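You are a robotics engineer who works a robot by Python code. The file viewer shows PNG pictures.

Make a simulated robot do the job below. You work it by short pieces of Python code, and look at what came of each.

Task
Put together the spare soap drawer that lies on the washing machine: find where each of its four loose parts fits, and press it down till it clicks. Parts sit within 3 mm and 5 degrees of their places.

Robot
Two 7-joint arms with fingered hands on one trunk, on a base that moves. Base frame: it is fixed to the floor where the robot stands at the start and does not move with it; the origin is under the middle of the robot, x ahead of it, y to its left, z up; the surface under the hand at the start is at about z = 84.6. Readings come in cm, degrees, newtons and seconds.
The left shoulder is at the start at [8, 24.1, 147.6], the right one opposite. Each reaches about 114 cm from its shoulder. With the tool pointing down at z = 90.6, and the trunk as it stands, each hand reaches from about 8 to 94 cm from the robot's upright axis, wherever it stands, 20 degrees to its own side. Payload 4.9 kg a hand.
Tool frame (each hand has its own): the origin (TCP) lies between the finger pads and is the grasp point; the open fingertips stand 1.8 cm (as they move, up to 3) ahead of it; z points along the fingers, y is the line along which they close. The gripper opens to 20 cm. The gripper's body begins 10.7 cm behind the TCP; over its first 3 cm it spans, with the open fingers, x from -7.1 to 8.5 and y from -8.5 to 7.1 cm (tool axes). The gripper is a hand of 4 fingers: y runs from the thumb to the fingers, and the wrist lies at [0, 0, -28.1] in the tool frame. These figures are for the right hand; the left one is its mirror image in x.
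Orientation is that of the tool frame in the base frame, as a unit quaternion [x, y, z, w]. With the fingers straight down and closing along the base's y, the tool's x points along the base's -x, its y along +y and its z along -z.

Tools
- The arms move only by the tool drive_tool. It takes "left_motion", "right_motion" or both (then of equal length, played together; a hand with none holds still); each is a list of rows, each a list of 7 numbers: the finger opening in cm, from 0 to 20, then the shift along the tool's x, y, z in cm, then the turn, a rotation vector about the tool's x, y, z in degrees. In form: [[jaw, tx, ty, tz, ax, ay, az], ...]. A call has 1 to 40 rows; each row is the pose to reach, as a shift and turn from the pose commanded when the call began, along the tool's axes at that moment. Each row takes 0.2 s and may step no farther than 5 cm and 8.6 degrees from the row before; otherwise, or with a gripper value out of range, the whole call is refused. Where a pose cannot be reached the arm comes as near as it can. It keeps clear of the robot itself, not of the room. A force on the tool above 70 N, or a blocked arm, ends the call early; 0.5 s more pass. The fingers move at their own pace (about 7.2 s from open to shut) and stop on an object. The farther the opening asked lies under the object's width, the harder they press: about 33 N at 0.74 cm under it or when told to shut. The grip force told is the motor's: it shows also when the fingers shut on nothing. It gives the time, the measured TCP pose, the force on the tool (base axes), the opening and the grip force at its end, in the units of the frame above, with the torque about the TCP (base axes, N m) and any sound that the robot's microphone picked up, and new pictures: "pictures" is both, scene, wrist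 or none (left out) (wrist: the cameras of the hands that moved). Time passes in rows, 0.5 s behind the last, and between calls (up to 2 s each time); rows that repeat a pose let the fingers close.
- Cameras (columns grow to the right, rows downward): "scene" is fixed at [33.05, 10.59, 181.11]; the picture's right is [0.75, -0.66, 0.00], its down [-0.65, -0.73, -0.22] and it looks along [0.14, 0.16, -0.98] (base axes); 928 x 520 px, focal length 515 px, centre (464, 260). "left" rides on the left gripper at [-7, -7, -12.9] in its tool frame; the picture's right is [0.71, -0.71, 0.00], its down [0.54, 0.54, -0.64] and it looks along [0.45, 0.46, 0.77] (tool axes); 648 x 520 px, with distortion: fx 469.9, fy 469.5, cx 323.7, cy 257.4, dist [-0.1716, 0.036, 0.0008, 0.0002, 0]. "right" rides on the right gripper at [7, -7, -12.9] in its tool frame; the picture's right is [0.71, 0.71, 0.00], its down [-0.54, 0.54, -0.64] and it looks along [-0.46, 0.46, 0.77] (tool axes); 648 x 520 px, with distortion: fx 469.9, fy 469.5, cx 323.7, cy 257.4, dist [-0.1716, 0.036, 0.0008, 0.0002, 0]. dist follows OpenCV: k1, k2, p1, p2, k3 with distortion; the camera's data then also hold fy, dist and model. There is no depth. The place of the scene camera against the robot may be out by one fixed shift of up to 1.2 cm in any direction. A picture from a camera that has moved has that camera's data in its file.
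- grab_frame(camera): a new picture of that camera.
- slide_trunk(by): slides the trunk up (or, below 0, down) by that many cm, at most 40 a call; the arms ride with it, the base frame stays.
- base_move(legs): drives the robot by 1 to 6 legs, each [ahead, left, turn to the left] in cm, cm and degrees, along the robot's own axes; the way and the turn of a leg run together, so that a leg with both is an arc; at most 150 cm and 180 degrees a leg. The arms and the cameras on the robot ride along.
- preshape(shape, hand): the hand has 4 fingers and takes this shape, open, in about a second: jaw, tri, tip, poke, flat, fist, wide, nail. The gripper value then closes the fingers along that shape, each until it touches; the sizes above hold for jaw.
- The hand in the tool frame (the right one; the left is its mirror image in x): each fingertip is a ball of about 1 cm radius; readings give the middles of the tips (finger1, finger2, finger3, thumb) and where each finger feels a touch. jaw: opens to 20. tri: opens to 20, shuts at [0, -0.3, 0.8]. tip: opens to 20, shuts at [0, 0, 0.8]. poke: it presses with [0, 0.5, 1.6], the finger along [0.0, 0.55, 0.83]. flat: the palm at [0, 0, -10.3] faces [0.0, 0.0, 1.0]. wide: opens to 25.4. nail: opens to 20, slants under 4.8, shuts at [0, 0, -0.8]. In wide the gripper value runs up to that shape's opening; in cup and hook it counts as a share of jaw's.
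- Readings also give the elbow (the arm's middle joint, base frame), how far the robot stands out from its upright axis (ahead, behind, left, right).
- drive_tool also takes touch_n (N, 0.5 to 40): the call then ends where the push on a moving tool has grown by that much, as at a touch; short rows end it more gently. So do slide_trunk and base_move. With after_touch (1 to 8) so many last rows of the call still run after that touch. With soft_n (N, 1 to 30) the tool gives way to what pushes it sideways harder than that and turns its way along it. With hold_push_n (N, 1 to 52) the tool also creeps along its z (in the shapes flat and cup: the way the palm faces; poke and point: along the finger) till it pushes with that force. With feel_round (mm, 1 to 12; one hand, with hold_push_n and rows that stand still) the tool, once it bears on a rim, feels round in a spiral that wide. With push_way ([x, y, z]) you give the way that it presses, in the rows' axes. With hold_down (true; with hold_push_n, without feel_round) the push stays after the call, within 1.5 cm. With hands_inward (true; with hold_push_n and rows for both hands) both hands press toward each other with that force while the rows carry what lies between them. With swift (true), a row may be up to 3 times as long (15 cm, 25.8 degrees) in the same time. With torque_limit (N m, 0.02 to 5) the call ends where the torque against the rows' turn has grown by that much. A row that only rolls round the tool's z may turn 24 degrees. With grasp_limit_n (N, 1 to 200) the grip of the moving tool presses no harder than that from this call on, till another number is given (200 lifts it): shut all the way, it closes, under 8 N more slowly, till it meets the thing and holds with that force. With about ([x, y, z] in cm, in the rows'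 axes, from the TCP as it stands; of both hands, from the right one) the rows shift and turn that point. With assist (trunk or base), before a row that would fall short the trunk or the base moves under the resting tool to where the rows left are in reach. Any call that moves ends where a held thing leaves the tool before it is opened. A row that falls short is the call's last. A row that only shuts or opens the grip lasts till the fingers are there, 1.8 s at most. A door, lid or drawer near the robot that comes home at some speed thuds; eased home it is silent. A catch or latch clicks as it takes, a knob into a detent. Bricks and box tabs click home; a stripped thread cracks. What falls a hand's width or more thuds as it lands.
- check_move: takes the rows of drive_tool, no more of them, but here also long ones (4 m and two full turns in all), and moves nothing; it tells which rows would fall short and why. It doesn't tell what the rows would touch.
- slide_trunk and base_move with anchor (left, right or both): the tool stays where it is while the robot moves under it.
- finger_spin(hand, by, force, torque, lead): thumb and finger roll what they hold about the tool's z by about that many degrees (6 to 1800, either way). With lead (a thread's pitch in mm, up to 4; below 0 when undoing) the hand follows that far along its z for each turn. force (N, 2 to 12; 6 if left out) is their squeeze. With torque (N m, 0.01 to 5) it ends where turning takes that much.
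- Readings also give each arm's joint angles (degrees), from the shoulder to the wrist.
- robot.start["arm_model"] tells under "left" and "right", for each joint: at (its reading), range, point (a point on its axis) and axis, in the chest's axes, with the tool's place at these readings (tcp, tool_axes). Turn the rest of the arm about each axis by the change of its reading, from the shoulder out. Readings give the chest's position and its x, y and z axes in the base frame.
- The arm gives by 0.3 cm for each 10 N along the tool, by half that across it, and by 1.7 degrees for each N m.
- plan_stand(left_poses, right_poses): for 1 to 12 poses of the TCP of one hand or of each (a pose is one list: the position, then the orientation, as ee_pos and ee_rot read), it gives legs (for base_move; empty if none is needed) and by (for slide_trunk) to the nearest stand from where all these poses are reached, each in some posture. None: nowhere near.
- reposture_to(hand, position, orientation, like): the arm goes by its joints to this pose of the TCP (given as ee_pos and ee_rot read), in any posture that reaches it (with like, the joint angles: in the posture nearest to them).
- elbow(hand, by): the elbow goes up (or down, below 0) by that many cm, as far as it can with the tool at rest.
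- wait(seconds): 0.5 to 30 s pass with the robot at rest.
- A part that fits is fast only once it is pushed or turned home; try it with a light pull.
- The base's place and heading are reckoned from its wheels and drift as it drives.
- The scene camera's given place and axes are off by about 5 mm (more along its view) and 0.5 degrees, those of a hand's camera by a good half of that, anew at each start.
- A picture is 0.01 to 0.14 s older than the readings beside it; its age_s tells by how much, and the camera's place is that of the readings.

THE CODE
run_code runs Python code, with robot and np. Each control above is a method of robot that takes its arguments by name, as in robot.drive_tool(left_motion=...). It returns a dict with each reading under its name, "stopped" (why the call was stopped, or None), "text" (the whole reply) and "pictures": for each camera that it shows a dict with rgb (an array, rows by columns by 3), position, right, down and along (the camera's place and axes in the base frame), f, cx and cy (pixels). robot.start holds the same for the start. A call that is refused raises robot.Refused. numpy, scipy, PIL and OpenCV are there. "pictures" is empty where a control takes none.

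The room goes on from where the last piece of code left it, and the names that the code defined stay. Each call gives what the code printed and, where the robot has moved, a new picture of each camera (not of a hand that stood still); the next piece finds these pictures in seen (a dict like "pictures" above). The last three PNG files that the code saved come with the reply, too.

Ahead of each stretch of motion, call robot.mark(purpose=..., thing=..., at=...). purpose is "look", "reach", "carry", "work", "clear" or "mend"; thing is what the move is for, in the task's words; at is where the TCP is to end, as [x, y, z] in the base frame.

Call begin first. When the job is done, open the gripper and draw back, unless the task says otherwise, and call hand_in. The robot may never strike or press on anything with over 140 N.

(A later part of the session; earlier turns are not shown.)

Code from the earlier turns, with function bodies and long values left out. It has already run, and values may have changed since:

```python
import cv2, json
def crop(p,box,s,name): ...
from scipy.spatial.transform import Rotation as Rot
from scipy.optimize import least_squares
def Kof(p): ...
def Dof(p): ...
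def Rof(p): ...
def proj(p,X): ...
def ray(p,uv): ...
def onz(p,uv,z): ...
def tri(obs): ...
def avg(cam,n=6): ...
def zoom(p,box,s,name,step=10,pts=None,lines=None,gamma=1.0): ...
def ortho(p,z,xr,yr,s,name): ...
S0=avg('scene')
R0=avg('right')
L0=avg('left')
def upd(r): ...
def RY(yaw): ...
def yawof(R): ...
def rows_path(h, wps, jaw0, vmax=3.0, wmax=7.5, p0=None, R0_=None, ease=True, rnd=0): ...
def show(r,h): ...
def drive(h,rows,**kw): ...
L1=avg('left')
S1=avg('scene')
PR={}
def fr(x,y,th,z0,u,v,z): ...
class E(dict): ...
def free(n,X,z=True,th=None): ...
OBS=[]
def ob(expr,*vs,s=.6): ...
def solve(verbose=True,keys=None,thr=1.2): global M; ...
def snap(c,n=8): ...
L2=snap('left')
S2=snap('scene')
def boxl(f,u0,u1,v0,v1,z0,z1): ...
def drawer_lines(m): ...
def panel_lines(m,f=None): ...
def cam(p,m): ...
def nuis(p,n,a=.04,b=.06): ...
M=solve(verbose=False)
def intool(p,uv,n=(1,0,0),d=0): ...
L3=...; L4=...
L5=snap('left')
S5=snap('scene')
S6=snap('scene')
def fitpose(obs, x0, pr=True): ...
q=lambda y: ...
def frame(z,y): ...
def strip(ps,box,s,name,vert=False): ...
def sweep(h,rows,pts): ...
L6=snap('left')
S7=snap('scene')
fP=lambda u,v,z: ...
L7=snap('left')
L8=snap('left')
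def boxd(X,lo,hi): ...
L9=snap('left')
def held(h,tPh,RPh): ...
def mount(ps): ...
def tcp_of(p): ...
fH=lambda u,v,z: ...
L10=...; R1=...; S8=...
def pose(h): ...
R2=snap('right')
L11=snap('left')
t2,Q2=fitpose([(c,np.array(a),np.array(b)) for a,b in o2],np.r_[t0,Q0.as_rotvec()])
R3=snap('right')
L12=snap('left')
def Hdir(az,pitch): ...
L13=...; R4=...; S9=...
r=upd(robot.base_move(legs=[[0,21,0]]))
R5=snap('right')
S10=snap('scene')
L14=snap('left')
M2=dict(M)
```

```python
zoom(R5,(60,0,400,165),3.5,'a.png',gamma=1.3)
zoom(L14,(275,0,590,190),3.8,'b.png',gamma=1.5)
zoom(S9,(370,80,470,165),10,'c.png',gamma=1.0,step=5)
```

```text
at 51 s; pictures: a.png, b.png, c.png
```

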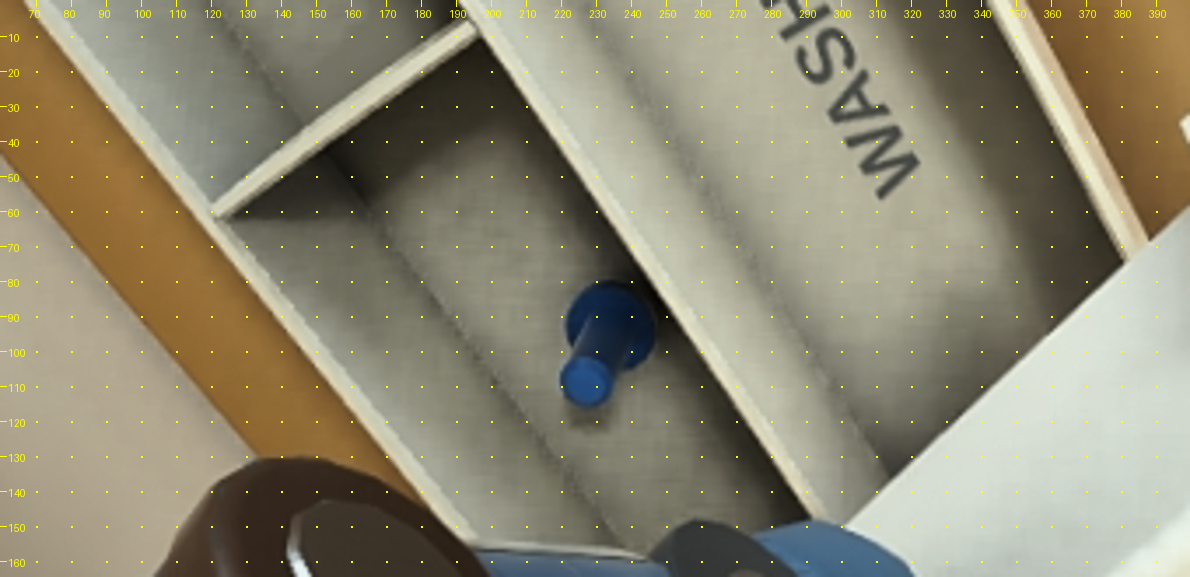

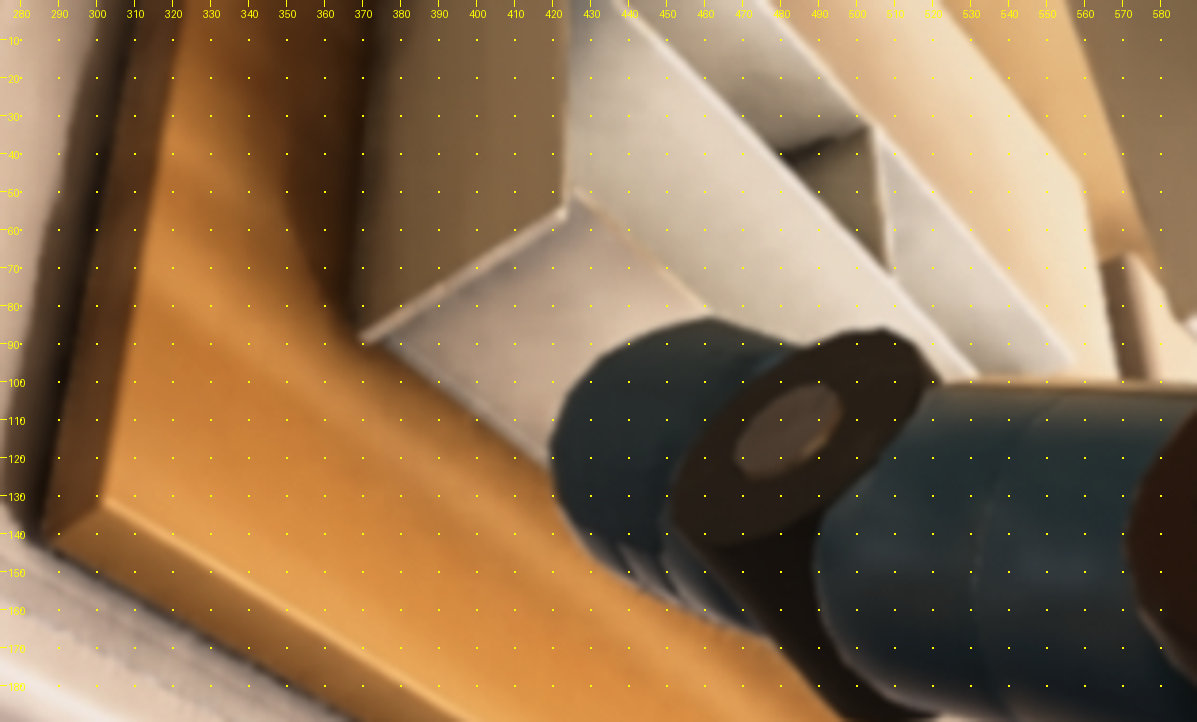

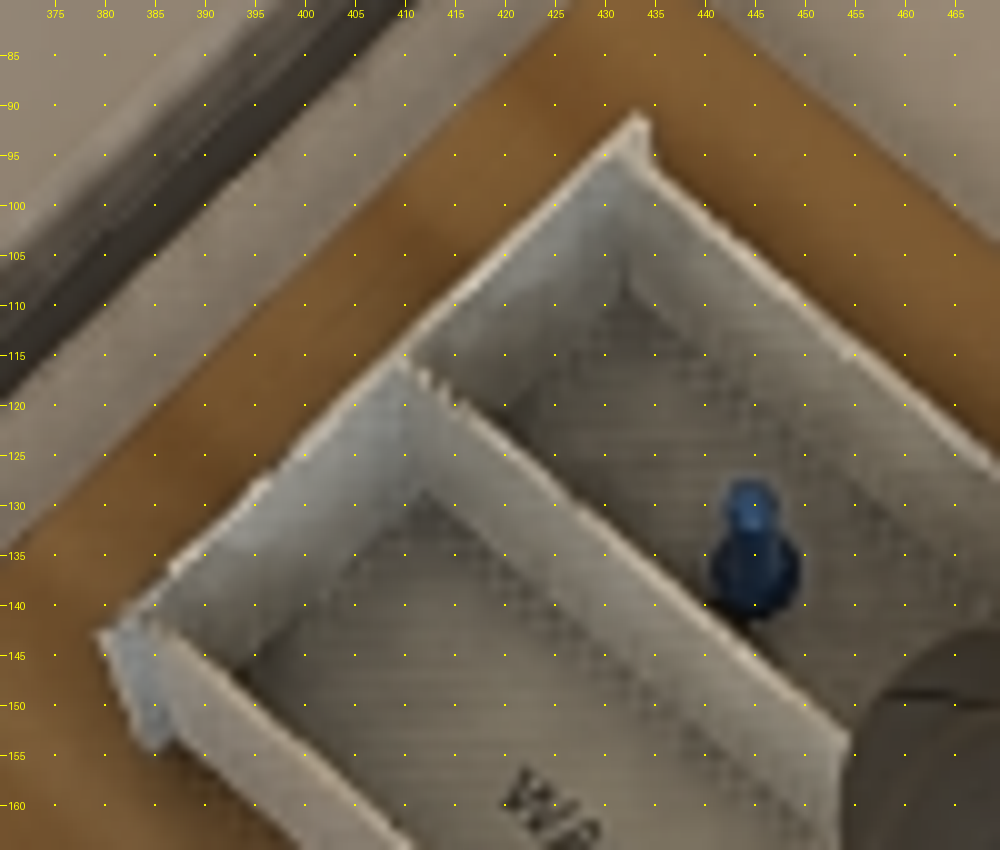

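```python
cam0=cam
for p in(S0,S1,S2,S5,S6,S7,S8,S9,S10,L0,L1,L2,L3,L4,L5,L6,L7,L8,L9,L10,L11,L12,L13,R0,R1,R2,R3,R4): p['old']=True
PR.update(bx=(0,.3),by=(0,.3),bth=(0,.3),bz=(0,.08))
def cam(p,m):
    q=cam0(p,m)
    if (p.get('old') or p['cam']=='scene') and 'bx' in m:
        a=np.radians(m['bth']);c,s=np.cos(a),np.sin(a);Z_=np.array([[c,-s,0],[s,c,0],[0,0,1]]);o=np.array([0,21.5,0])
        q['position']=Z_@(q['position']-o)+o+[m['bx'],m['by'],m['bz']]
        for k in('right','down','along'): q[k]=Z_@q[k]
    return q
E0=E
def qpose(m,n): return np.array([m[n+'_x'],m[n+'_y'],m[n+'_z']]),Rot.from_euler('ZYX',[m[n+'_a'],m[n+'_b'],m[n+'_c']],degrees=True)
class E(E0):
    def __init__(s,m):
        super().__init__(m); ch_={}
        def Q(n,u,v,z):
            if n not in ch_: t,R=qpose(m,n); ch_[n]=(t,R.as_matrix())
            t,R=ch_[n]; return t+R@[u,v,z]
        s['Q']=Q
def free6(n,t,R,sa=(10,10,10)):
    free(n,t); 
    for k,v,s in zip('abc',R.as_euler('ZYX',degrees=True),sa): PR[f'{n}_{k}']=(v,s)
LOBS=[]
def lob(a,b,p,uvs,s=.6):
    uvs=np.array(uvs,float).reshape(-1,1,2);n=cv2.undistortPointsIter(uvs,Kof(p),Dof(p),None,None,(3,100,1e-9)).reshape(-1,2)
    LOBS.append((a+'-'+b,compile(f'({a},{b})','e','eval'),p,np.c_[n,np.ones(len(n))],s))
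def solve(verbose=True,keys=None,thr=1.5,only=None):
    global M,COV
    ks=[k for k in PR if only is None or any(k.startswith(o) for o in only)]
    base={k:M.get(k,PR[k][0]) for k in PR}
    xp=np.array([PR[k][0] for k in ks],float); sg=np.array([PR[k][1] for k in ks],float); x0=np.array([base[k] for k in ks],float)
    def res(x,pr=False):
        m=dict(base);m.update(zip(ks,x)); e=E(m); cs={}; out=[]
        for ex,co_,p,uv,s in OBS:
            if id(p) not in cs: cs[id(p)]=cam(p,m)
            d=proj(cs[id(p)],eval(co_,{},e))[0]-uv; out.append(d/s)
            if pr and np.abs(d).max()>thr: print('  res',ex,p.get('nm',p['cam']),uv,d)
        for ex,co_,p,n,s in LOBS:
            if id(p) not in cs: cs[id(p)]=cam(p,m)
            c=cs[id(p)];A,B=eval(co_,{},e);l=Rof(c)@np.cross(A-c['position'],B-c['position']);d=n@l/np.hypot(l[0],l[1])*c['f'];out.append(d/s)
            if pr and np.abs(d).max()>thr: print('  lres',ex,p.get('nm',p['cam']),d)
        return np.r_[np.concatenate(out),(x-xp)/sg]
    r=least_squares(res,x0,loss='soft_l1',f_scale=2,x_scale='jac',ftol=1e-5); C=np.linalg.inv(r.jac.T@r.jac); sd=np.sqrt(np.diag(C));COV=(ks,C)
    M=dict(base);M.update(zip(ks,r.x))
    if verbose:
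        res(r.x,True); print('cost',round(r.cost,1),len(r.fun)-len(ks)); print('; '.join(f'{k}={v:.2f}±{s:.2f}' for k,v,s in zip(ks,r.x,sd) if (k[0]!='_' if keys is None else any(k.startswith(q) for q in keys))))
    return M
for n in('L0','L1','L2','R0','L5','L14','R2','R4','R5','L11'): nuis(globals()[n],n,.07,.08)
free('d2',(55.5,52.9),0,6);PR['zc']=(.8,1);PR['Hc']=(5.4,1)
def od(n,p,lst,s=.6):
    for e,uv in lst: ob(f"O('{n}',{e})",p,uv,s=s)
def oq(n,p,lst,s=.5):
    for e,uv in lst: ob(f"Q('{n}',{e})",p,uv,s=s)
od('d2',L5,[('-wing,wt,H',(427.3,41.3)),('-wing,-wt,0',(404.3,14)),('-hw,0,H',(413.5,57.3)),('um,0,H',(339,182.7)),('hw,0,H',(293,261.7)),('wing,0,H',(286.8,271.8)),('um,vc,H',(93,84)),('hw,vc,H',(75.3,181)),('um,vs+sg,H',(14,50.5)),('um-rib,vs+sg,H',(16,34.5)),('up,vp,zp',(211.3,161.8))])
ob("B('bFL')",L5,(331.5,288),R4,(330,376.7));ob("B('bNL')",R4,(553.7,297),L14,(302,132),R5,(521.3,109.5),s=.8)
od('d2',R4,[('-wing,wt,H',(490.2,334.5)),('-wing,-wt,0',(476.7,292.7)),('-hw,0,H',(481.3,337)),('hw,0,H',(353,379)),('wing,0,H',(346,381.5)),('hw,vc,H',(284.3,301.3)),('um,vc,H',(348,275.3)),('up,vp,zp',(350.7,316.5)),('up,vp,zc',(349.6,296))])
od('d2',R5,[('hw,vc,H',(119.3,61.3)),('um,vc,H',(196,4.3)),('up,vp,zp',(227,108.7)),('up,vp,zc',(233.7,93.5))])
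lob("O('d2',-hw,0,H)","O('d2',-hw,-Ld,H)",R5,[(344.8,2),(381.5,71)])
lob("O('d2',um,0,H)","O('d2',um,-Ld,H)",R5,[(291,144.5)])
lob("O('d2',hw,0,H)","O('d2',hw,-Ld,H)",R5,[(69,1),(189.5,149)])
od('d2',L14,[('-wing,0,H',(423,55.7)),('-wing,0,0',(369.5,89.5)),('um,vc,H',(509.5,73)),('hw,vc,H',(504,33))],s=1)
od('d2',S9,[('-wing,0,H',(379.4,143.2)),('wing,0,H',(433.5,91)),('hw,0,H',(430.8,94)),('um,0,H',(409,115.3)),('up,vp,zp',(444.5,130)),('up,vp,zc',(445,136.3))])
od('d2',S5,[('hw,-Ld,H',(526,174.8)),('-hw-wt,-Ld,0',(477.7,233)),('hw,vc,H',(479,135.8)),('um,vc,H',(458,157))])
free6('h2',t2,Q2)
oq('h2',R2,[('-ht-cd,ci,0',(389.5,20)),('-ht-cd,co,0',(414.3,-2.2)),('-ht-cd,ci,Hc',(407.7,53.3)),('-ht-cd,co,Hc',(440.3,25)),('-ht,ci,ch',(421.7,70.5)),('-ht,co,ch',(453.7,43)),('-ht-cd,-co,0',(191.5,215.5)),('-ht-cd,-co,ch',(164.7,285.7)),('-ht-cd,-ci,ch',(180.7,270.5)),('-ht,-ci,ch',(192,277.7)),('-ht,-co,ch',(176.5,292.8)),('-ht-cd,-ci,Hc',(183,263.7)),('-ht-cd+lip,-ci,Hc',(188.5,267.5))])
t,R=R2['tcp'];t5,R5_=R5['tcp']
free6('h5',t5+R5_.apply(R.inv().apply(t2-t)-[0,0,2.7]),R5_*R.inv()*Q2)
HP=[('-ht-cd,ci,0',(396.7,34.5)),('-ht-cd,co,0',(424.4,8.8)),('-ht-cd,ci,Hc',(417.3,81.3)),('-ht-cd,co,Hc',(456.2,48.5)),('-ht,ci,ch',(434.7,102)),('-ht,co,ch',(473,70.5)),('-ht-cd,-co,ch',(152,330)),('-ht-cd,-ci,ch',(166.5,315.7)),('-ht,-ci,ch',(178.7,323)),('-ht,-co,ch',(163.3,337.5)),('-ht-cd,-ci,Hc',(168.8,308)),('-ht-cd+lip,-ci,Hc',(174.7,311.7))]
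def held_obs(n,p):
    oq(n,p,HP)
    lob(f"Q('{n}',-ht-cd,-ci,0)",f"Q('{n}',-ht-cd,-ci,5)",p,[(190.7,246),(178.8,280)],s=.5)
    lob(f"Q('{n}',-ht-cd+lip,-ci,0)",f"Q('{n}',-ht-cd+lip,-ci,5)",p,[(196.5,248),(185.6,280)],s=.5)
    lob(f"Q('{n}',-ht-cd,-co,0)",f"Q('{n}',-ht-cd,-co,5)",p,[(181.3,247),(172,273)],s=.5)
held_obs('h5',R5)
import time;t_=time.time();M=solve();print(time.time()-t_)
```

```text
res D(-wing,-wt,0) L0 [185.3  76. ] [ 1.52 -0.61]
  res D(-wing,-wt,0) L1 [382.  178.3] [-0.97 -1.89]
  res Pn(-ht,-hl,Hp) L2 [212.3 221.8] [-1.81 -1.25]
  res D(-hw,vs+sg,H) L2 [334.3 235.3] [-1.75 -0.49]
  res D(um-rib,vs+sg,H) L2 [397.5 287. ] [1.51 1.37]
  res D(-hw+rib,vs+sg,H) L2 [340.  239.7] [0.53 1.52]
  res O('d2',um,vc,H) L5 [93. 84.] [ 1.64 -2.5 ]
  res O('d2',um-rib,vs+sg,H) L5 [16.  34.5] [-0.65  1.89]
  res B('bNL') R4 [553.7 297. ] [-0.1   1.56]
  res O('d2',-wing,-wt,0) R4 [476.7 292.7] [-0.58 -1.9 ]
  res O('d2',-wing,0,0) L14 [369.5  89.5] [-2.48  1.76]
  res O('d2',hw,vc,H) L14 [504.  33.] [ 0.2  -1.55]
  res Q('h5',-ht-cd,-co,ch) R5 [152. 330.] [-1.72  0.4 ]
cost 129.4 385
scene_t0=-0.39±0.43; scene_r0=0.22±0.24; scene_t1=-0.07±0.40; scene_r1=0.17±0.25; scene_t2=0.61±0.31; scene_r2=-0.02±0.15; left_t0=-0.11±0.07; left_r0=0.24±0.10; left_t1=-0.09±0.10; left_r1=-0.18±0.11; left_t2=0.15±0.13; left_r2=0.01±0.13; right_t0=0.07±0.14; right_r0=0.21±0.15; right_t1=0.11±0.13; right_r1=0.38±0.16; right_t2=0.40±0.16; right_r2=0.18±0.14; dx=56.31±0.13; dy=53.24±0.10; dth=6.48±0.20; zb=87.15±0.13; H=5.38±0.04; hw=6.35±0.02; um=0.56±0.02; wing=7.20±0.03; Ld=23.80±0.08; vc=-12.39±0.05; vs=-16.76±0.06; sg=0.41±0.01; up=3.44±0.04; vp=-6.16±0.03; zp=3.41±0.07; wt=0.10±0.02; px=46.05±0.12; py=40.35±0.11; pth=6.63±0.20; hl=8.14±0.04; ht=0.87±0.02; Hp=6.54±0.08; co=7.99±0.03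; ci=6.62±0.03; cd=0.65±0.01; ch=5.76±0.04; bFR_x=72.64±0.23; bFR_y=6.03±0.23; bNL_x=40.88±0.12; bNL_y=56.59±0.09; bFL_x=66.47±0.16; bFL_y=59.53±0.12; cap_x=65.44±0.19; cap_y=15.90±0.19; caph=3.56±0.07; grid_x=50.79±0.17; grid_y=16.31±0.17; grid_th=6.81±0.26; gl=5.97±0.03; gw=2.97±0.02; gz=1.61±0.06; gtz=3.00±0.10; div_x=53.62±0.20; div_y=6.40±0.20; div_th=5.00±20.00; dtz=6.45±0.10; lip=0.30±0.01; rib=0.68±0.03; cw=7.35±0.11; Lm=23.54±0.09; bx=0.01±0.13; by=-0.01±0.16; bth=0.28±0.15; bz=-0.02±0.07; d2_x=55.28±0.13; d2_y=53.07±0.10; d2_th=6.00±0.19; zc=0.75±0.09; Hc=5.34±0.04; h2_x=53.82±0.22; h2_y=27.07±0.21; h2_z=100.33±0.18; h2_a=111.87±0.25; h2_b=-0.22±0.25; h2_c=-0.67±0.24; h5_x=53.68±0.13; h5_y=48.36±0.11; h5_z=100.53±0.14; h5_a=112.33±0.18; h5_b=-0.09±0.22; h5_c=0.48±0.22
14.428414821624756
at 51 s; pictures: none, as the robot has not moved
```

```python
def hand_for(pic,n,tgt,Rt,m=None):
    m=m or M; tq,Rq=qpose(m,n); t,R=pic['tcp']; dR=Rt*Rq.inv()
    return np.array(tgt)+dR.apply(t-tq),dR*R
e=E(M)
tg,Rg=hand_for(R5,'h5',e['O']('d2',0,M['ht']+.175,M['H']+.6),Rot.from_euler('z',M['d2_th']+90,degrees=True))
print(tg,yawof(Rg))
r=drive('right',rows_path('right',[(tg+[0,0,1.5],Rg,0),(tg,Rg,0)],0,vmax=1.5,wmax=4,rnd=.7))
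R6=snap('right');L15=snap('left');S11=snap('scene')
t,R=R5['tcp'];tq,Rq=qpose(M,'h5');tPr=R.inv().apply(tq-t);RPr=R.inv()*Rq
def dl(n,m=None):
    m=dict(m or M);m['dx'],m['dy'],m['dth']=m[n+'_x'],m[n+'_y'],m[n+'_th'];return drawer_lines(m)
zoom(cam(R6,M),(100,0,540,380),2.5,'a.png',step=20,lines=dl('d2'))
zoom(cam(L15,M),(350,0,560,130),5,'b.png',step=10,gamma=1.3)
```

```text
[54.03 54.04 99.07] [ 5.07 -0.53 -0.2 ]
t 52.7 stopped None | pos [54.06 53.68 98.99] ypr [ 4.96 -0.37 -0.03] F [0.1, -0.2, -0.7] T [0.01, -0.01, 0.0] w 1.43 gf 19.5
   right_touch [None, [-0.01, 0.96, 0.83], None, [-0.04, -0.85, 0.74]]
at 53 s; pictures: scene, right, a.png, b.png
```

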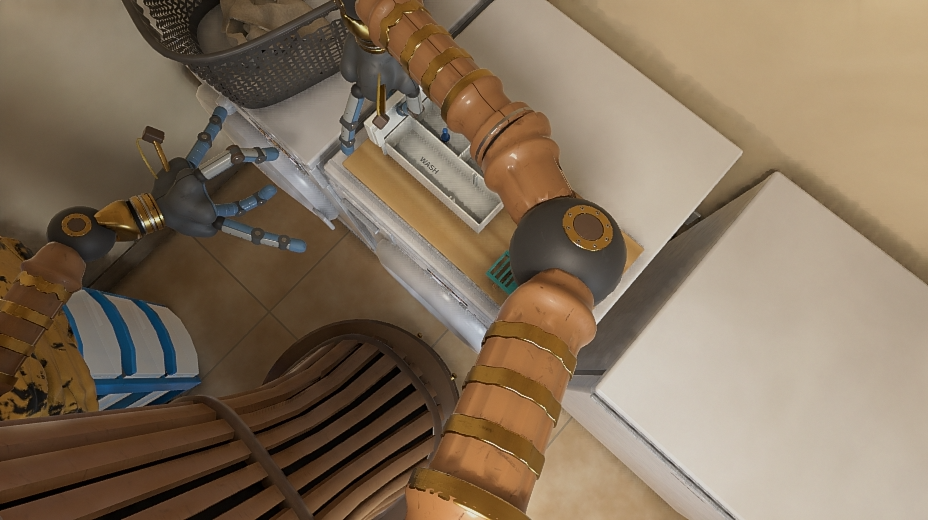

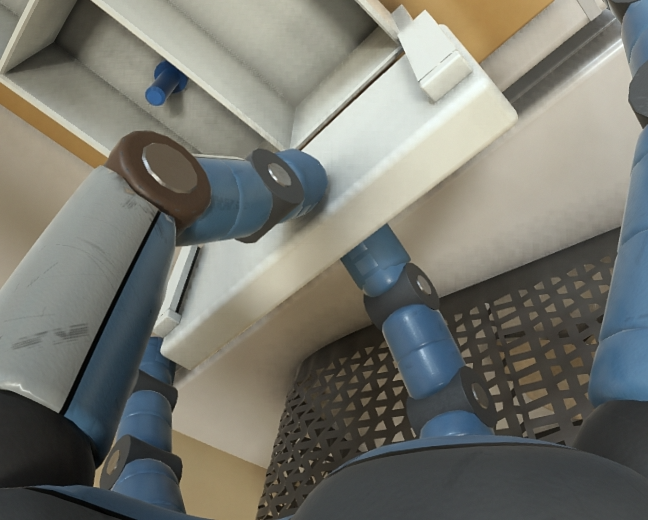

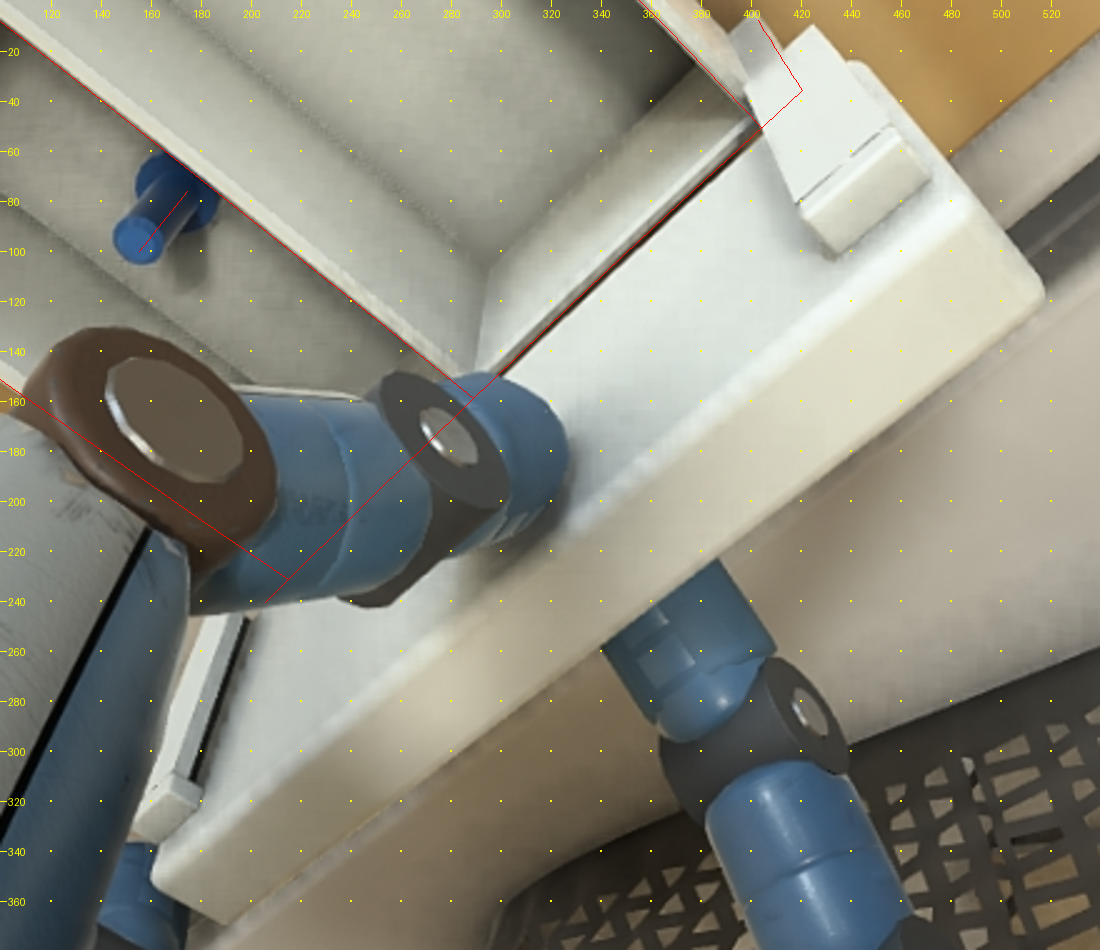

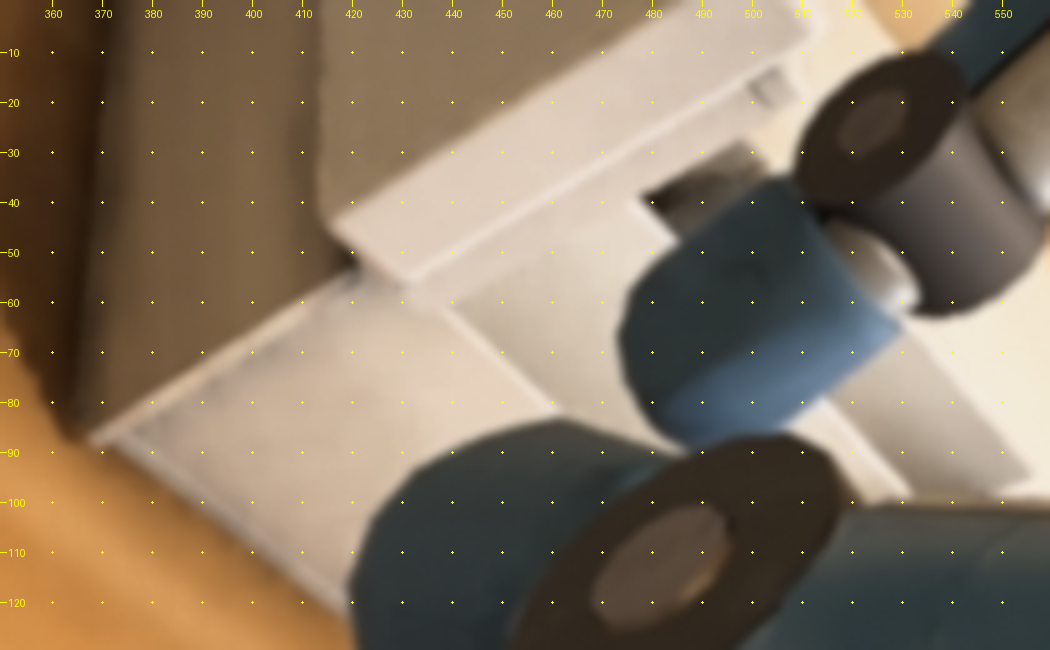

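```python
zoom(R6,(275,0,480,160),6,'a.png',gamma=1.6)
zoom(R6,(0,0,200,170),5.5,'b.png',gamma=1.4)
zoom(R6,(140,230,220,375),8,'c.png',gamma=1.6)
```

```text
at 53 s; pictures: a.png, b.png, c.png
```

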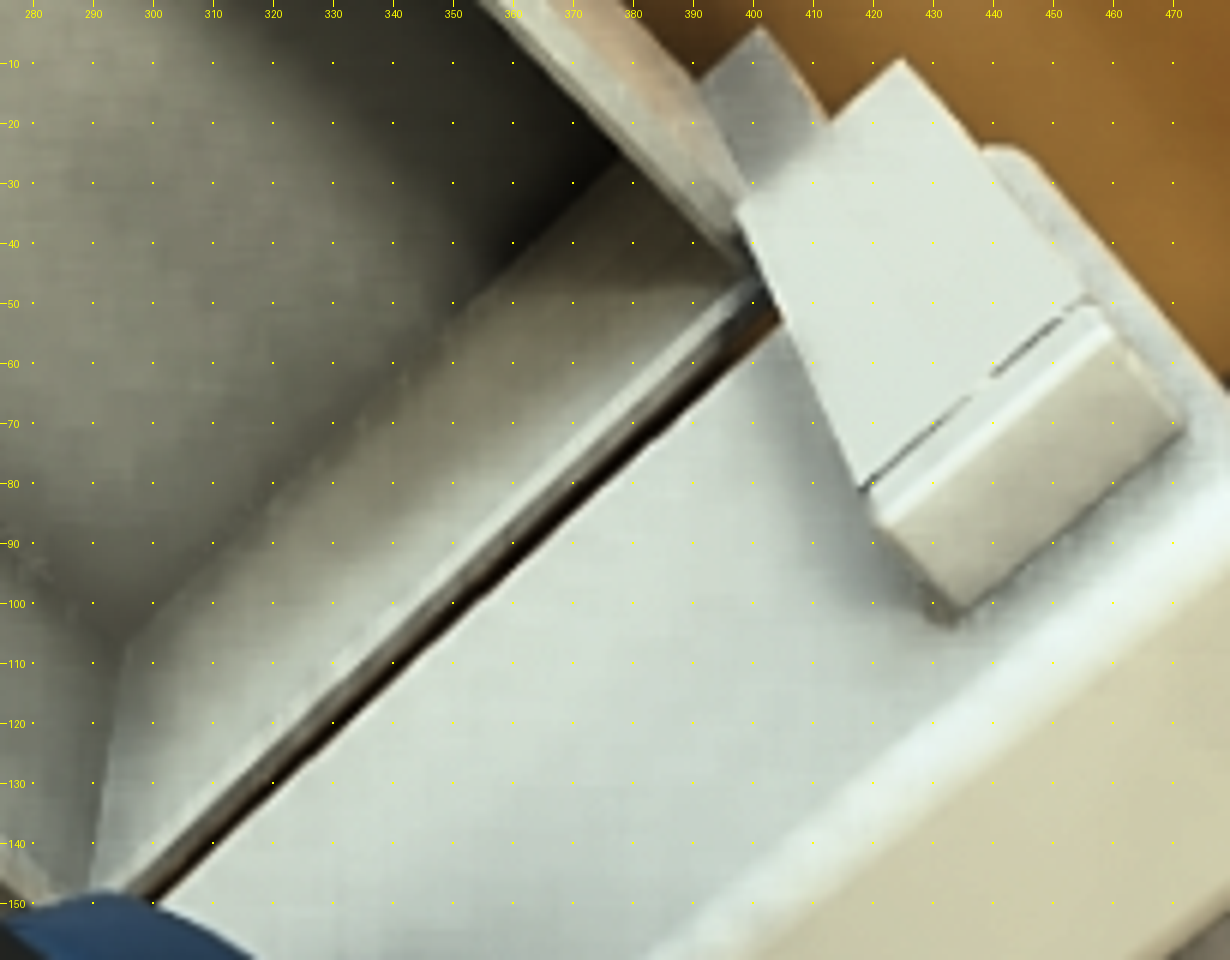

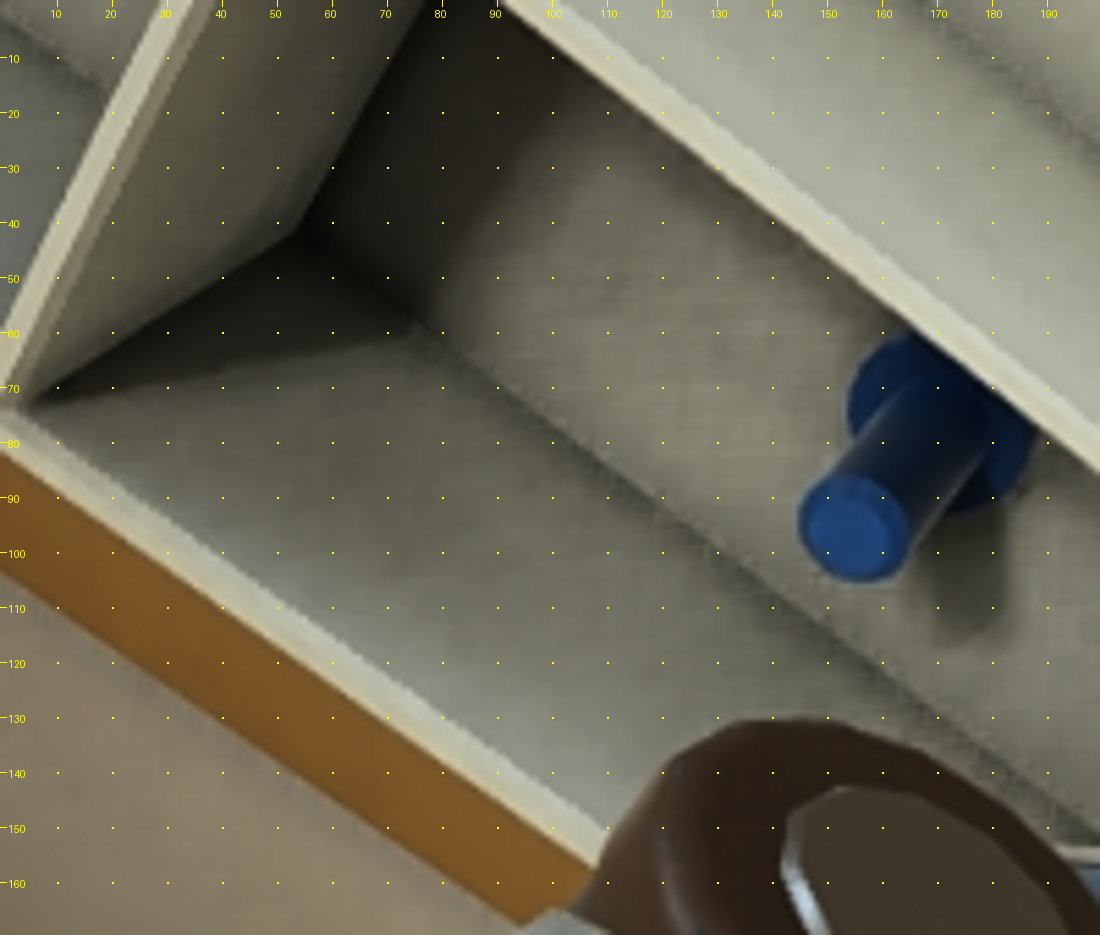

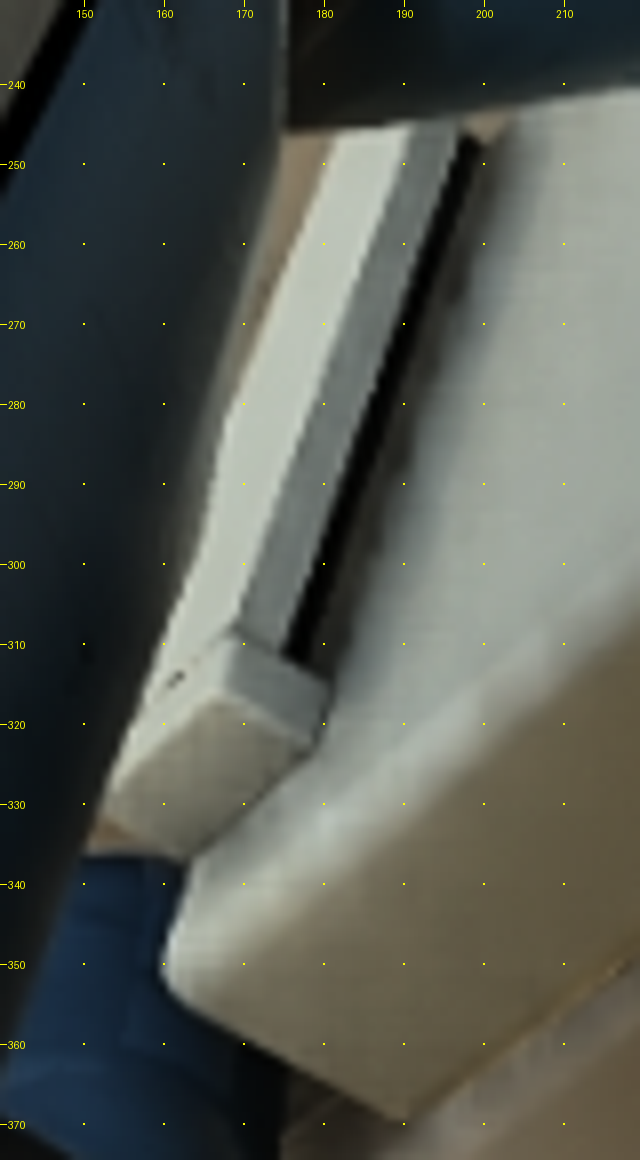

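```python
g_=R6['rgb'].astype(float).mean(2)
for u,v in((385,62),(360,85),(335,110),(310,135)): print(u,v-8,g_[v-8:v+14,u].round().astype(int))
nuis(R6,'R6',.1,.1);nuis(L15,'L15',.1,.1)
t,R=R6['tcp'];free6('h6',t+R.apply(tPr),R*RPr);held_obs('h6',R6)
od('d2',R6,[('up,vp,zp',(154.3,96.3)),('up,vp,zc',(170.2,76.5)),('-wing,-wt,0',(400.8,3.7)),('-hw-wt,-wt,0',(390.5,13.3)),('hw,vc,H',(-1.5,77))])
PR['fl']=(.22,.1)
od('d2',R6,[('hw-wt,vc+wt,fl',(53.5,41.5)),('um-wt,-wt,fl',(295.3,106.5))],s=.8)
lob("O('d2',-hw,0,H)","O('d2',-hw,-Ld,H)",R6,[(359.5,2),(390,33.5)])
lob("O('d2',um,0,H)","O('d2',um,-Ld,H)",R6,[(100,2.7),(195,78.5)])
lob("O('d2',hw,0,H)","O('d2',hw,-Ld,H)",R6,[(10,86),(105,151.5)])
lob("O('d2',um,vc,H)","O('d2',hw,vc,H)",R6,[(34,1),(2,66)])
lob("O('d2',-hw,0,H)","O('d2',hw,0,H)",R6,[(385,60.5),(360,84.5),(335,109)])
oq('h6',L15,[('-ht-cd,co,0',(438,60)),('-ht,hl,0',(430,57)),('ht,hl,0',(414.5,45.5))],s=1.5)
M=solve(keys=['h6','d2','right','_R6','wt','lip','cd','H'])
def rel(n,d,m=None):
    m=m or M;t,R=qpose(m,n);Rd=Rot.from_euler('z',m[d+'_th'],degrees=True)
    return Rd.inv().apply(t-[m[d+'_x'],m[d+'_y'],m['zb']]),(Rd.inv()*R).as_euler('ZYX',degrees=True)
print(rel('h6','d2'),'want',0,M['ht']+(M['cd']-M['lip'])/2,M['H'])
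```

```text
385 54 [159 164 169 176 192 211 216 222 215 179 164 169 154 110  67  37  27  80 185 234 231 224]
360 77 [197 201 203 207 211 222 229 230 225 185 144 145 144 109  63  36  24  73 214 238 231 228]
335 102 [214 214 212 212 217 220 223 218 157 131 134 131 106  62  32  66 190 242 233 228 226 226]
310 127 [209 208 213 222 223 221 196 146 127 132 119  97  53  45 121 215 230 222 220 220 221 221]
  res D(-wing,-wt,0) L1 [382.  178.3] [-0.96 -1.84]
  res Pn(-ht,-hl,Hp) L2 [212.3 221.8] [-1.84 -1.2 ]
  res D(-hw,vs+sg,H) L2 [334.3 235.3] [-1.73 -0.44]
  res O('d2',um,vc,H) L5 [93. 84.] [ 1.84 -2.68]
  res O('d2',um-rib,vs+sg,H) L5 [16.  34.5] [-0.63  1.86]
  res B('bNL') R4 [553.7 297. ] [-0.03  1.8 ]
  res O('d2',-wing,-wt,0) R4 [476.7 292.7] [-0.53 -1.74]
  res O('d2',-wing,0,0) L14 [369.5  89.5] [-2.29  1.7 ]
  res O('d2',hw,vc,H) L14 [504.  33.] [ 0.15 -1.91]
  res Q('h5',-ht-cd,-co,ch) R5 [152. 330.] [-1.65  0.4 ]
  res Q('h6',-ht-cd,-co,ch) R6 [152. 330.] [-1.65  0.41]
  res O('d2',-hw-wt,-wt,0) R6 [390.5  13.3] [-1.75  0.37]
  res Q('h6',-ht-cd,co,0) L15 [438.  60.] [-0.82  1.88]
  res Q('h6',ht,hl,0) L15 [414.5  45.5] [-0.43 -2.65]
cost 160.7 446
right_t0=0.15±0.13; right_r0=0.19±0.13; right_t1=0.18±0.11; right_r1=0.49±0.14; right_t2=0.33±0.14; right_r2=0.22±0.13; H=5.36±0.04; wt=0.10±0.01; Hp=6.52±0.07; cd=0.65±0.01; lip=0.30±0.01; d2_x=55.26±0.12; d2_y=53.05±0.09; d2_th=6.04±0.17; Hc=5.32±0.04; _R6t0=0.03±0.07; _R6r0=0.06±0.10; _R6t1=0.13±0.08; _R6r1=0.02±0.09; _R6t2=-0.04±0.07; _R6r2=-0.00±0.09; h6_x=55.21±0.12; h6_y=53.85±0.09; h6_z=93.28±0.12; h6_a=95.85±0.18; h6_b=-0.05±0.21; h6_c=0.05±0.20
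(array([0.03, 0.79, 6.09]), array([89.81, -0.05,  0.05])) want 0 1.0374571331623594 5.360479999587243
at 53 s; pictures: none, as the robot has not moved
```

```python
def wrows(h,ds,jaw=0,rots=None):
    p,R=pose(h);rots=rots if rots is not None else [[0,0,0]]*len(ds)
    return [[float(jaw),*map(float,R.inv().apply(d)),*map(float,R.inv().apply(w))] for d,w in zip(ds,rots)]
Rd=Rot.from_euler('z',M['d2_th'],degrees=True)
r=drive('right',wrows('right',Rd.apply([[-.02,.17,-.2],[-.03,.25,-.5]]),0,[[0,0,.1],[0,0,.15]]))
R7=snap('right');L16=snap('left')
def prof(p):
    g_=p['rgb'].astype(float).mean(2)
    for u,v in((385,62),(360,85),(335,110),(310,135)): print(u,v-8,g_[v-8:v+14,u].round().astype(int))
prof(R7)
zoom(R7,(275,0,480,160),6,'a.png',gamma=1.6)
zoom(R7,(0,0,200,170),5.5,'b.png',gamma=1.4)
zoom(L16,(350,0,560,130),5,'c.png',step=10,gamma=1.3)
```

```text
t 53.4 stopped None | pos [53.78 53.93 98.57] ypr [ 5.11 -0.36  0.07] F [-0.5, -1.0, 0.3] T [0.03, 0.04, 0.03] w 1.43 gf 19.8
   right_touch [None, [0.02, 0.99, 0.75], None, [-0.01, -0.84, 0.69]]
385 54 [236 238 238 229 194 172 172 174 146  95  50  37  39  41  41  39  36  80 170 214 215 208]
360 77 [230 236 236 236 219 182 170 171 153 116  68  36  37  39  40  37  27  70 202 226 220 220]
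335 102 [226 227 223 196 177 182 182 139  86  45  34  36  38  35  29  61 181 236 226 222 220 219]
310 127 [229 225 197 167 166 158 124  77  43  36  39  40  35  42 117 202 219 212 212 213 214 216]
at 53 s; pictures: scene, right, a.png, b.png, c.png
```

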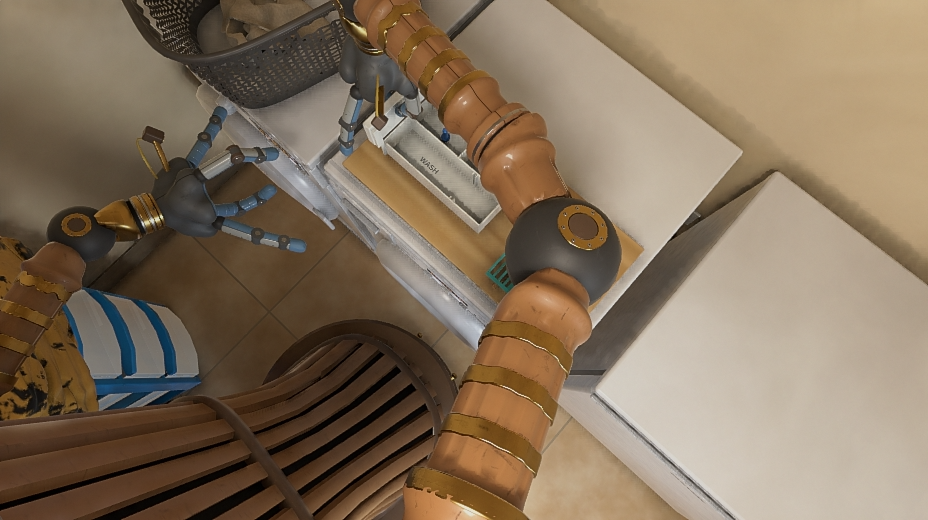

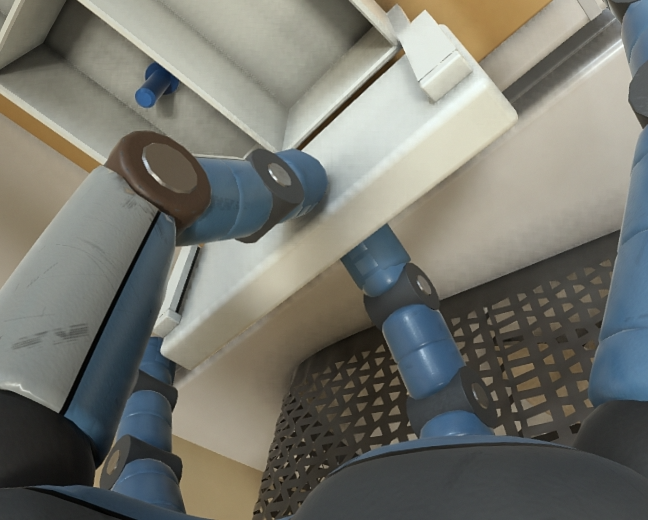

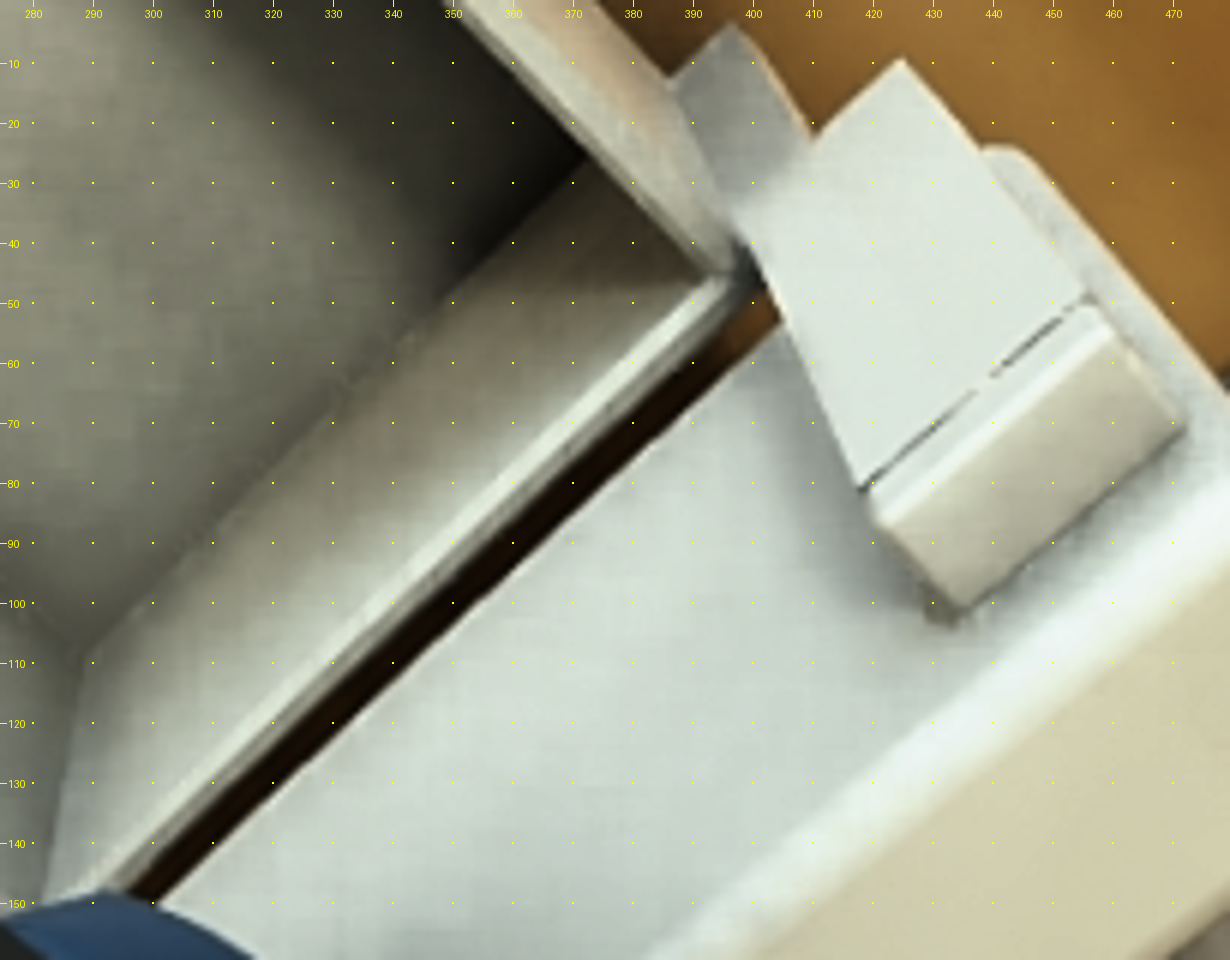

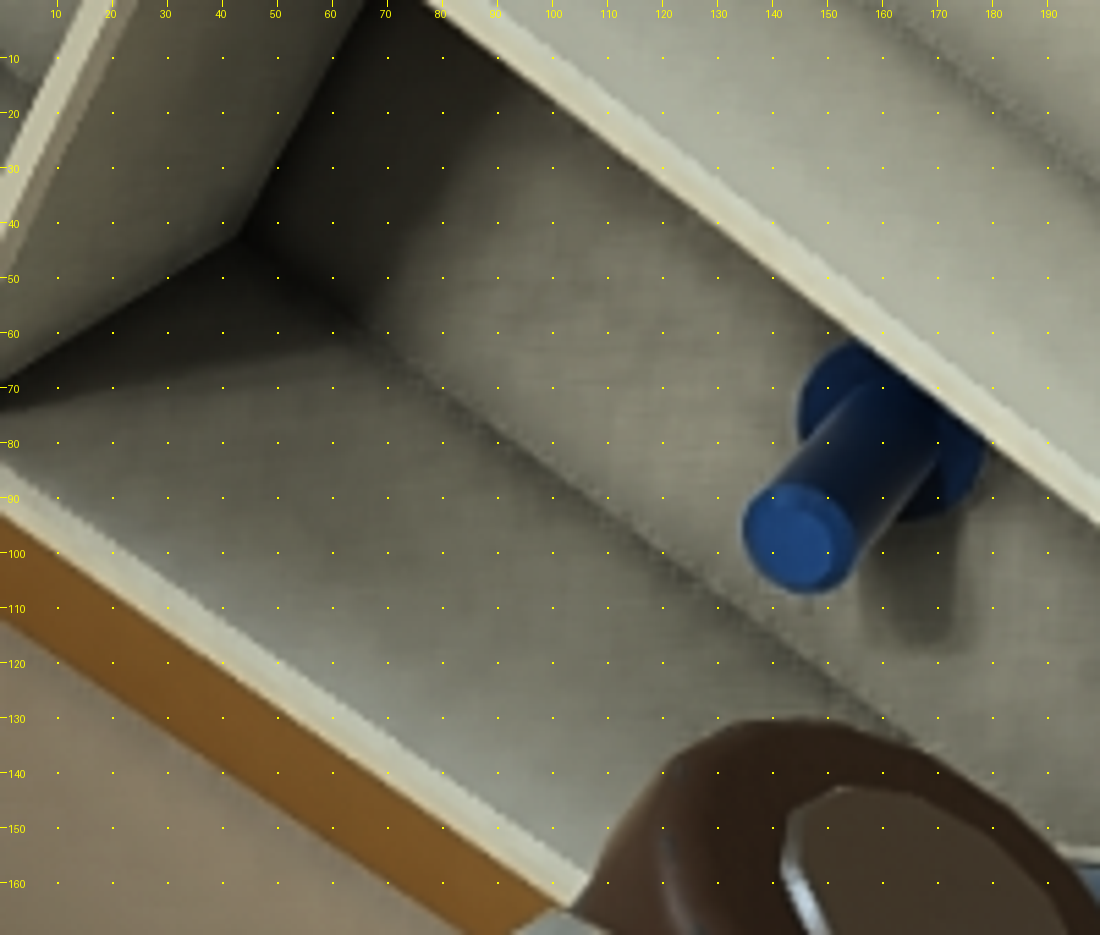

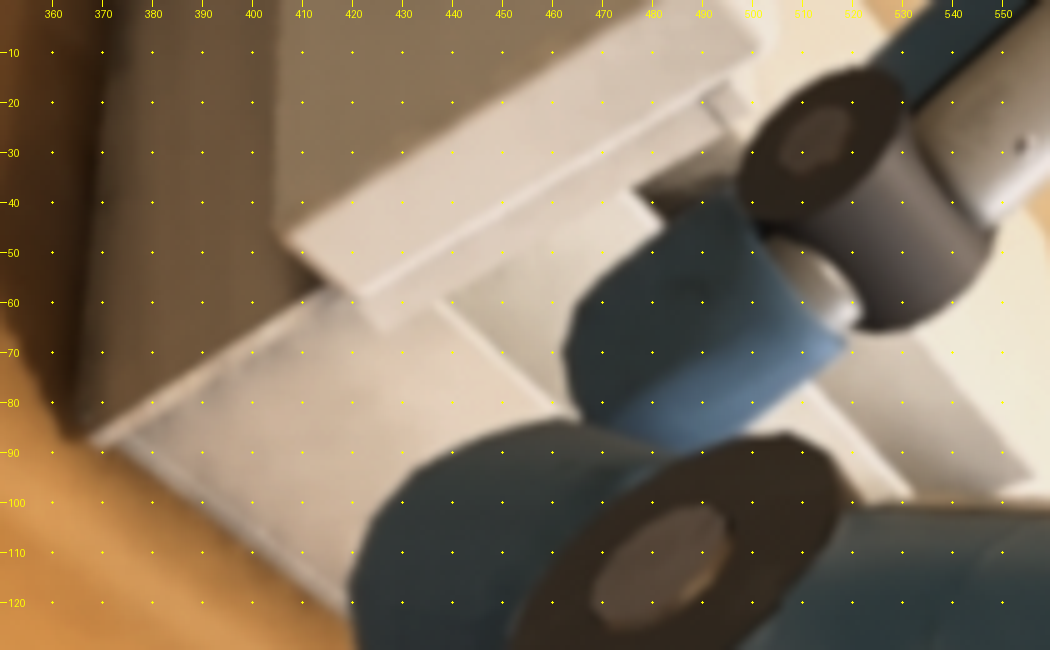

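```python
LOBS[:]=[l for l in LOBS if not(l[2] is R6 and l[0].startswith("O('d2',-hw,0,H)-O('d2',hw"))]
lob("O('d2',-hw,wt,H-.05)","O('d2',hw,wt,H-.05)",R6,[(385,67.3),(360,90.2),(335,114.4),(310,138.3)],s=.3)
nuis(R7,'R7',.1,.1)
t,R=R7['tcp'];free6('h7',t+R.apply(tPr),R*RPr);held_obs('h7',R7)
for n,p in(('h6',R6),('h7',R7)): lob(f"Q('{n}',-ht,-8,.2)",f"Q('{n}',-ht,8,.2)",p,[(385,71.5),(360,94.4),(335,117.5),(310,141),(202,245.5)],s=.4)
od('d2',R7,[('up,vp,zp',(144.2,98.2)),('up,vp,zc',(161.4,78)),('-wing,-wt,0',(396.3,3.5)),('-hw-wt,-wt,0',(385.8,12.8))])
od('d2',R7,[('hw-wt,vc+wt,fl',(43,42.5)),('um-wt,-wt,fl',(288.5,108.5))],s=.8)
lob("O('d2',-hw,0,H)","O('d2',-hw,-Ld,H)",R7,[(353.7,2),(384.5,33.5)])
lob("O('d2',um,0,H)","O('d2',um,-Ld,H)",R7,[(86.7,2.7),(195,87.7)])
lob("O('d2',hw,0,H)","O('d2',hw,-Ld,H)",R7,[(10,96.8),(103,160)])
lob("O('d2',um,vc,H)","O('d2',hw,vc,H)",R7,[(20.5,1),(1,40.5)])
lob("O('d2',-hw,wt,H-.05)","O('d2',hw,wt,H-.05)",R7,[(385,62.8),(360,86.2),(335,109.6),(310,133.5)],s=.3)
M=solve(keys=['h7','d2','_R7','wt'],thr=3)
for n in('h6','h7'): print(rel(n,'d2'),'want',0,M['ht']+(M['cd']-M['lip'])/2,M['H'])
```

```text
cost 187.0 511
wt=0.12±0.01; d2_x=55.22±0.11; d2_y=53.09±0.08; d2_th=6.03±0.16; _R7t0=-0.05±0.06; _R7r0=0.05±0.09; _R7t1=0.11±0.06; _R7r1=-0.01±0.09; _R7t2=0.05±0.06; _R7r2=0.01±0.08; h7_x=55.03±0.12; h7_y=54.14±0.08; h7_z=92.80±0.12; h7_a=96.11±0.17; h7_b=-0.48±0.19; h7_c=0.07±0.20
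(array([0.05, 0.77, 6.06]), array([89.93, -0.4 ,  0.06])) want 0 1.0382039126309253 5.3307612494111725
(array([-0.07,  1.07,  5.57]), array([90.08, -0.48,  0.07])) want 0 1.0382039126309253 5.3307612494111725
at 53 s; pictures: none, as the robot has not moved
```

```python
robot.mark(purpose="work",thing="white front panel onto the drawer's wings",at=[53.8,53.9,94.2])
ds=[[.05,-.02,-z] for z in (.1,.22,.35,.5,.7,.95,1.25)]
r=drive('right',wrows('right',Rd.apply(ds)),touch_n=3)
R8=snap('right');L17=snap('left')
zoom(R8,(140,0,520,380),3,'a.png',gamma=1.6,step=20)
zoom(L17,(350,0,560,130),5,'c.png',step=10,gamma=1.3)
```

```text
t 55.2 stopped None | pos [53.86 54.05 97.22] ypr [ 5.07 -0.45 -0.04] F [0.4, 0.3, 0.9] T [0.0, 0.02, -0.04] w 1.43 gf 20.0
   right_touch [None, [0.03, 0.95, 0.83], None, [0.0, -0.91, 0.78]]
at 55 s; pictures: scene, right, a.png, c.png
```

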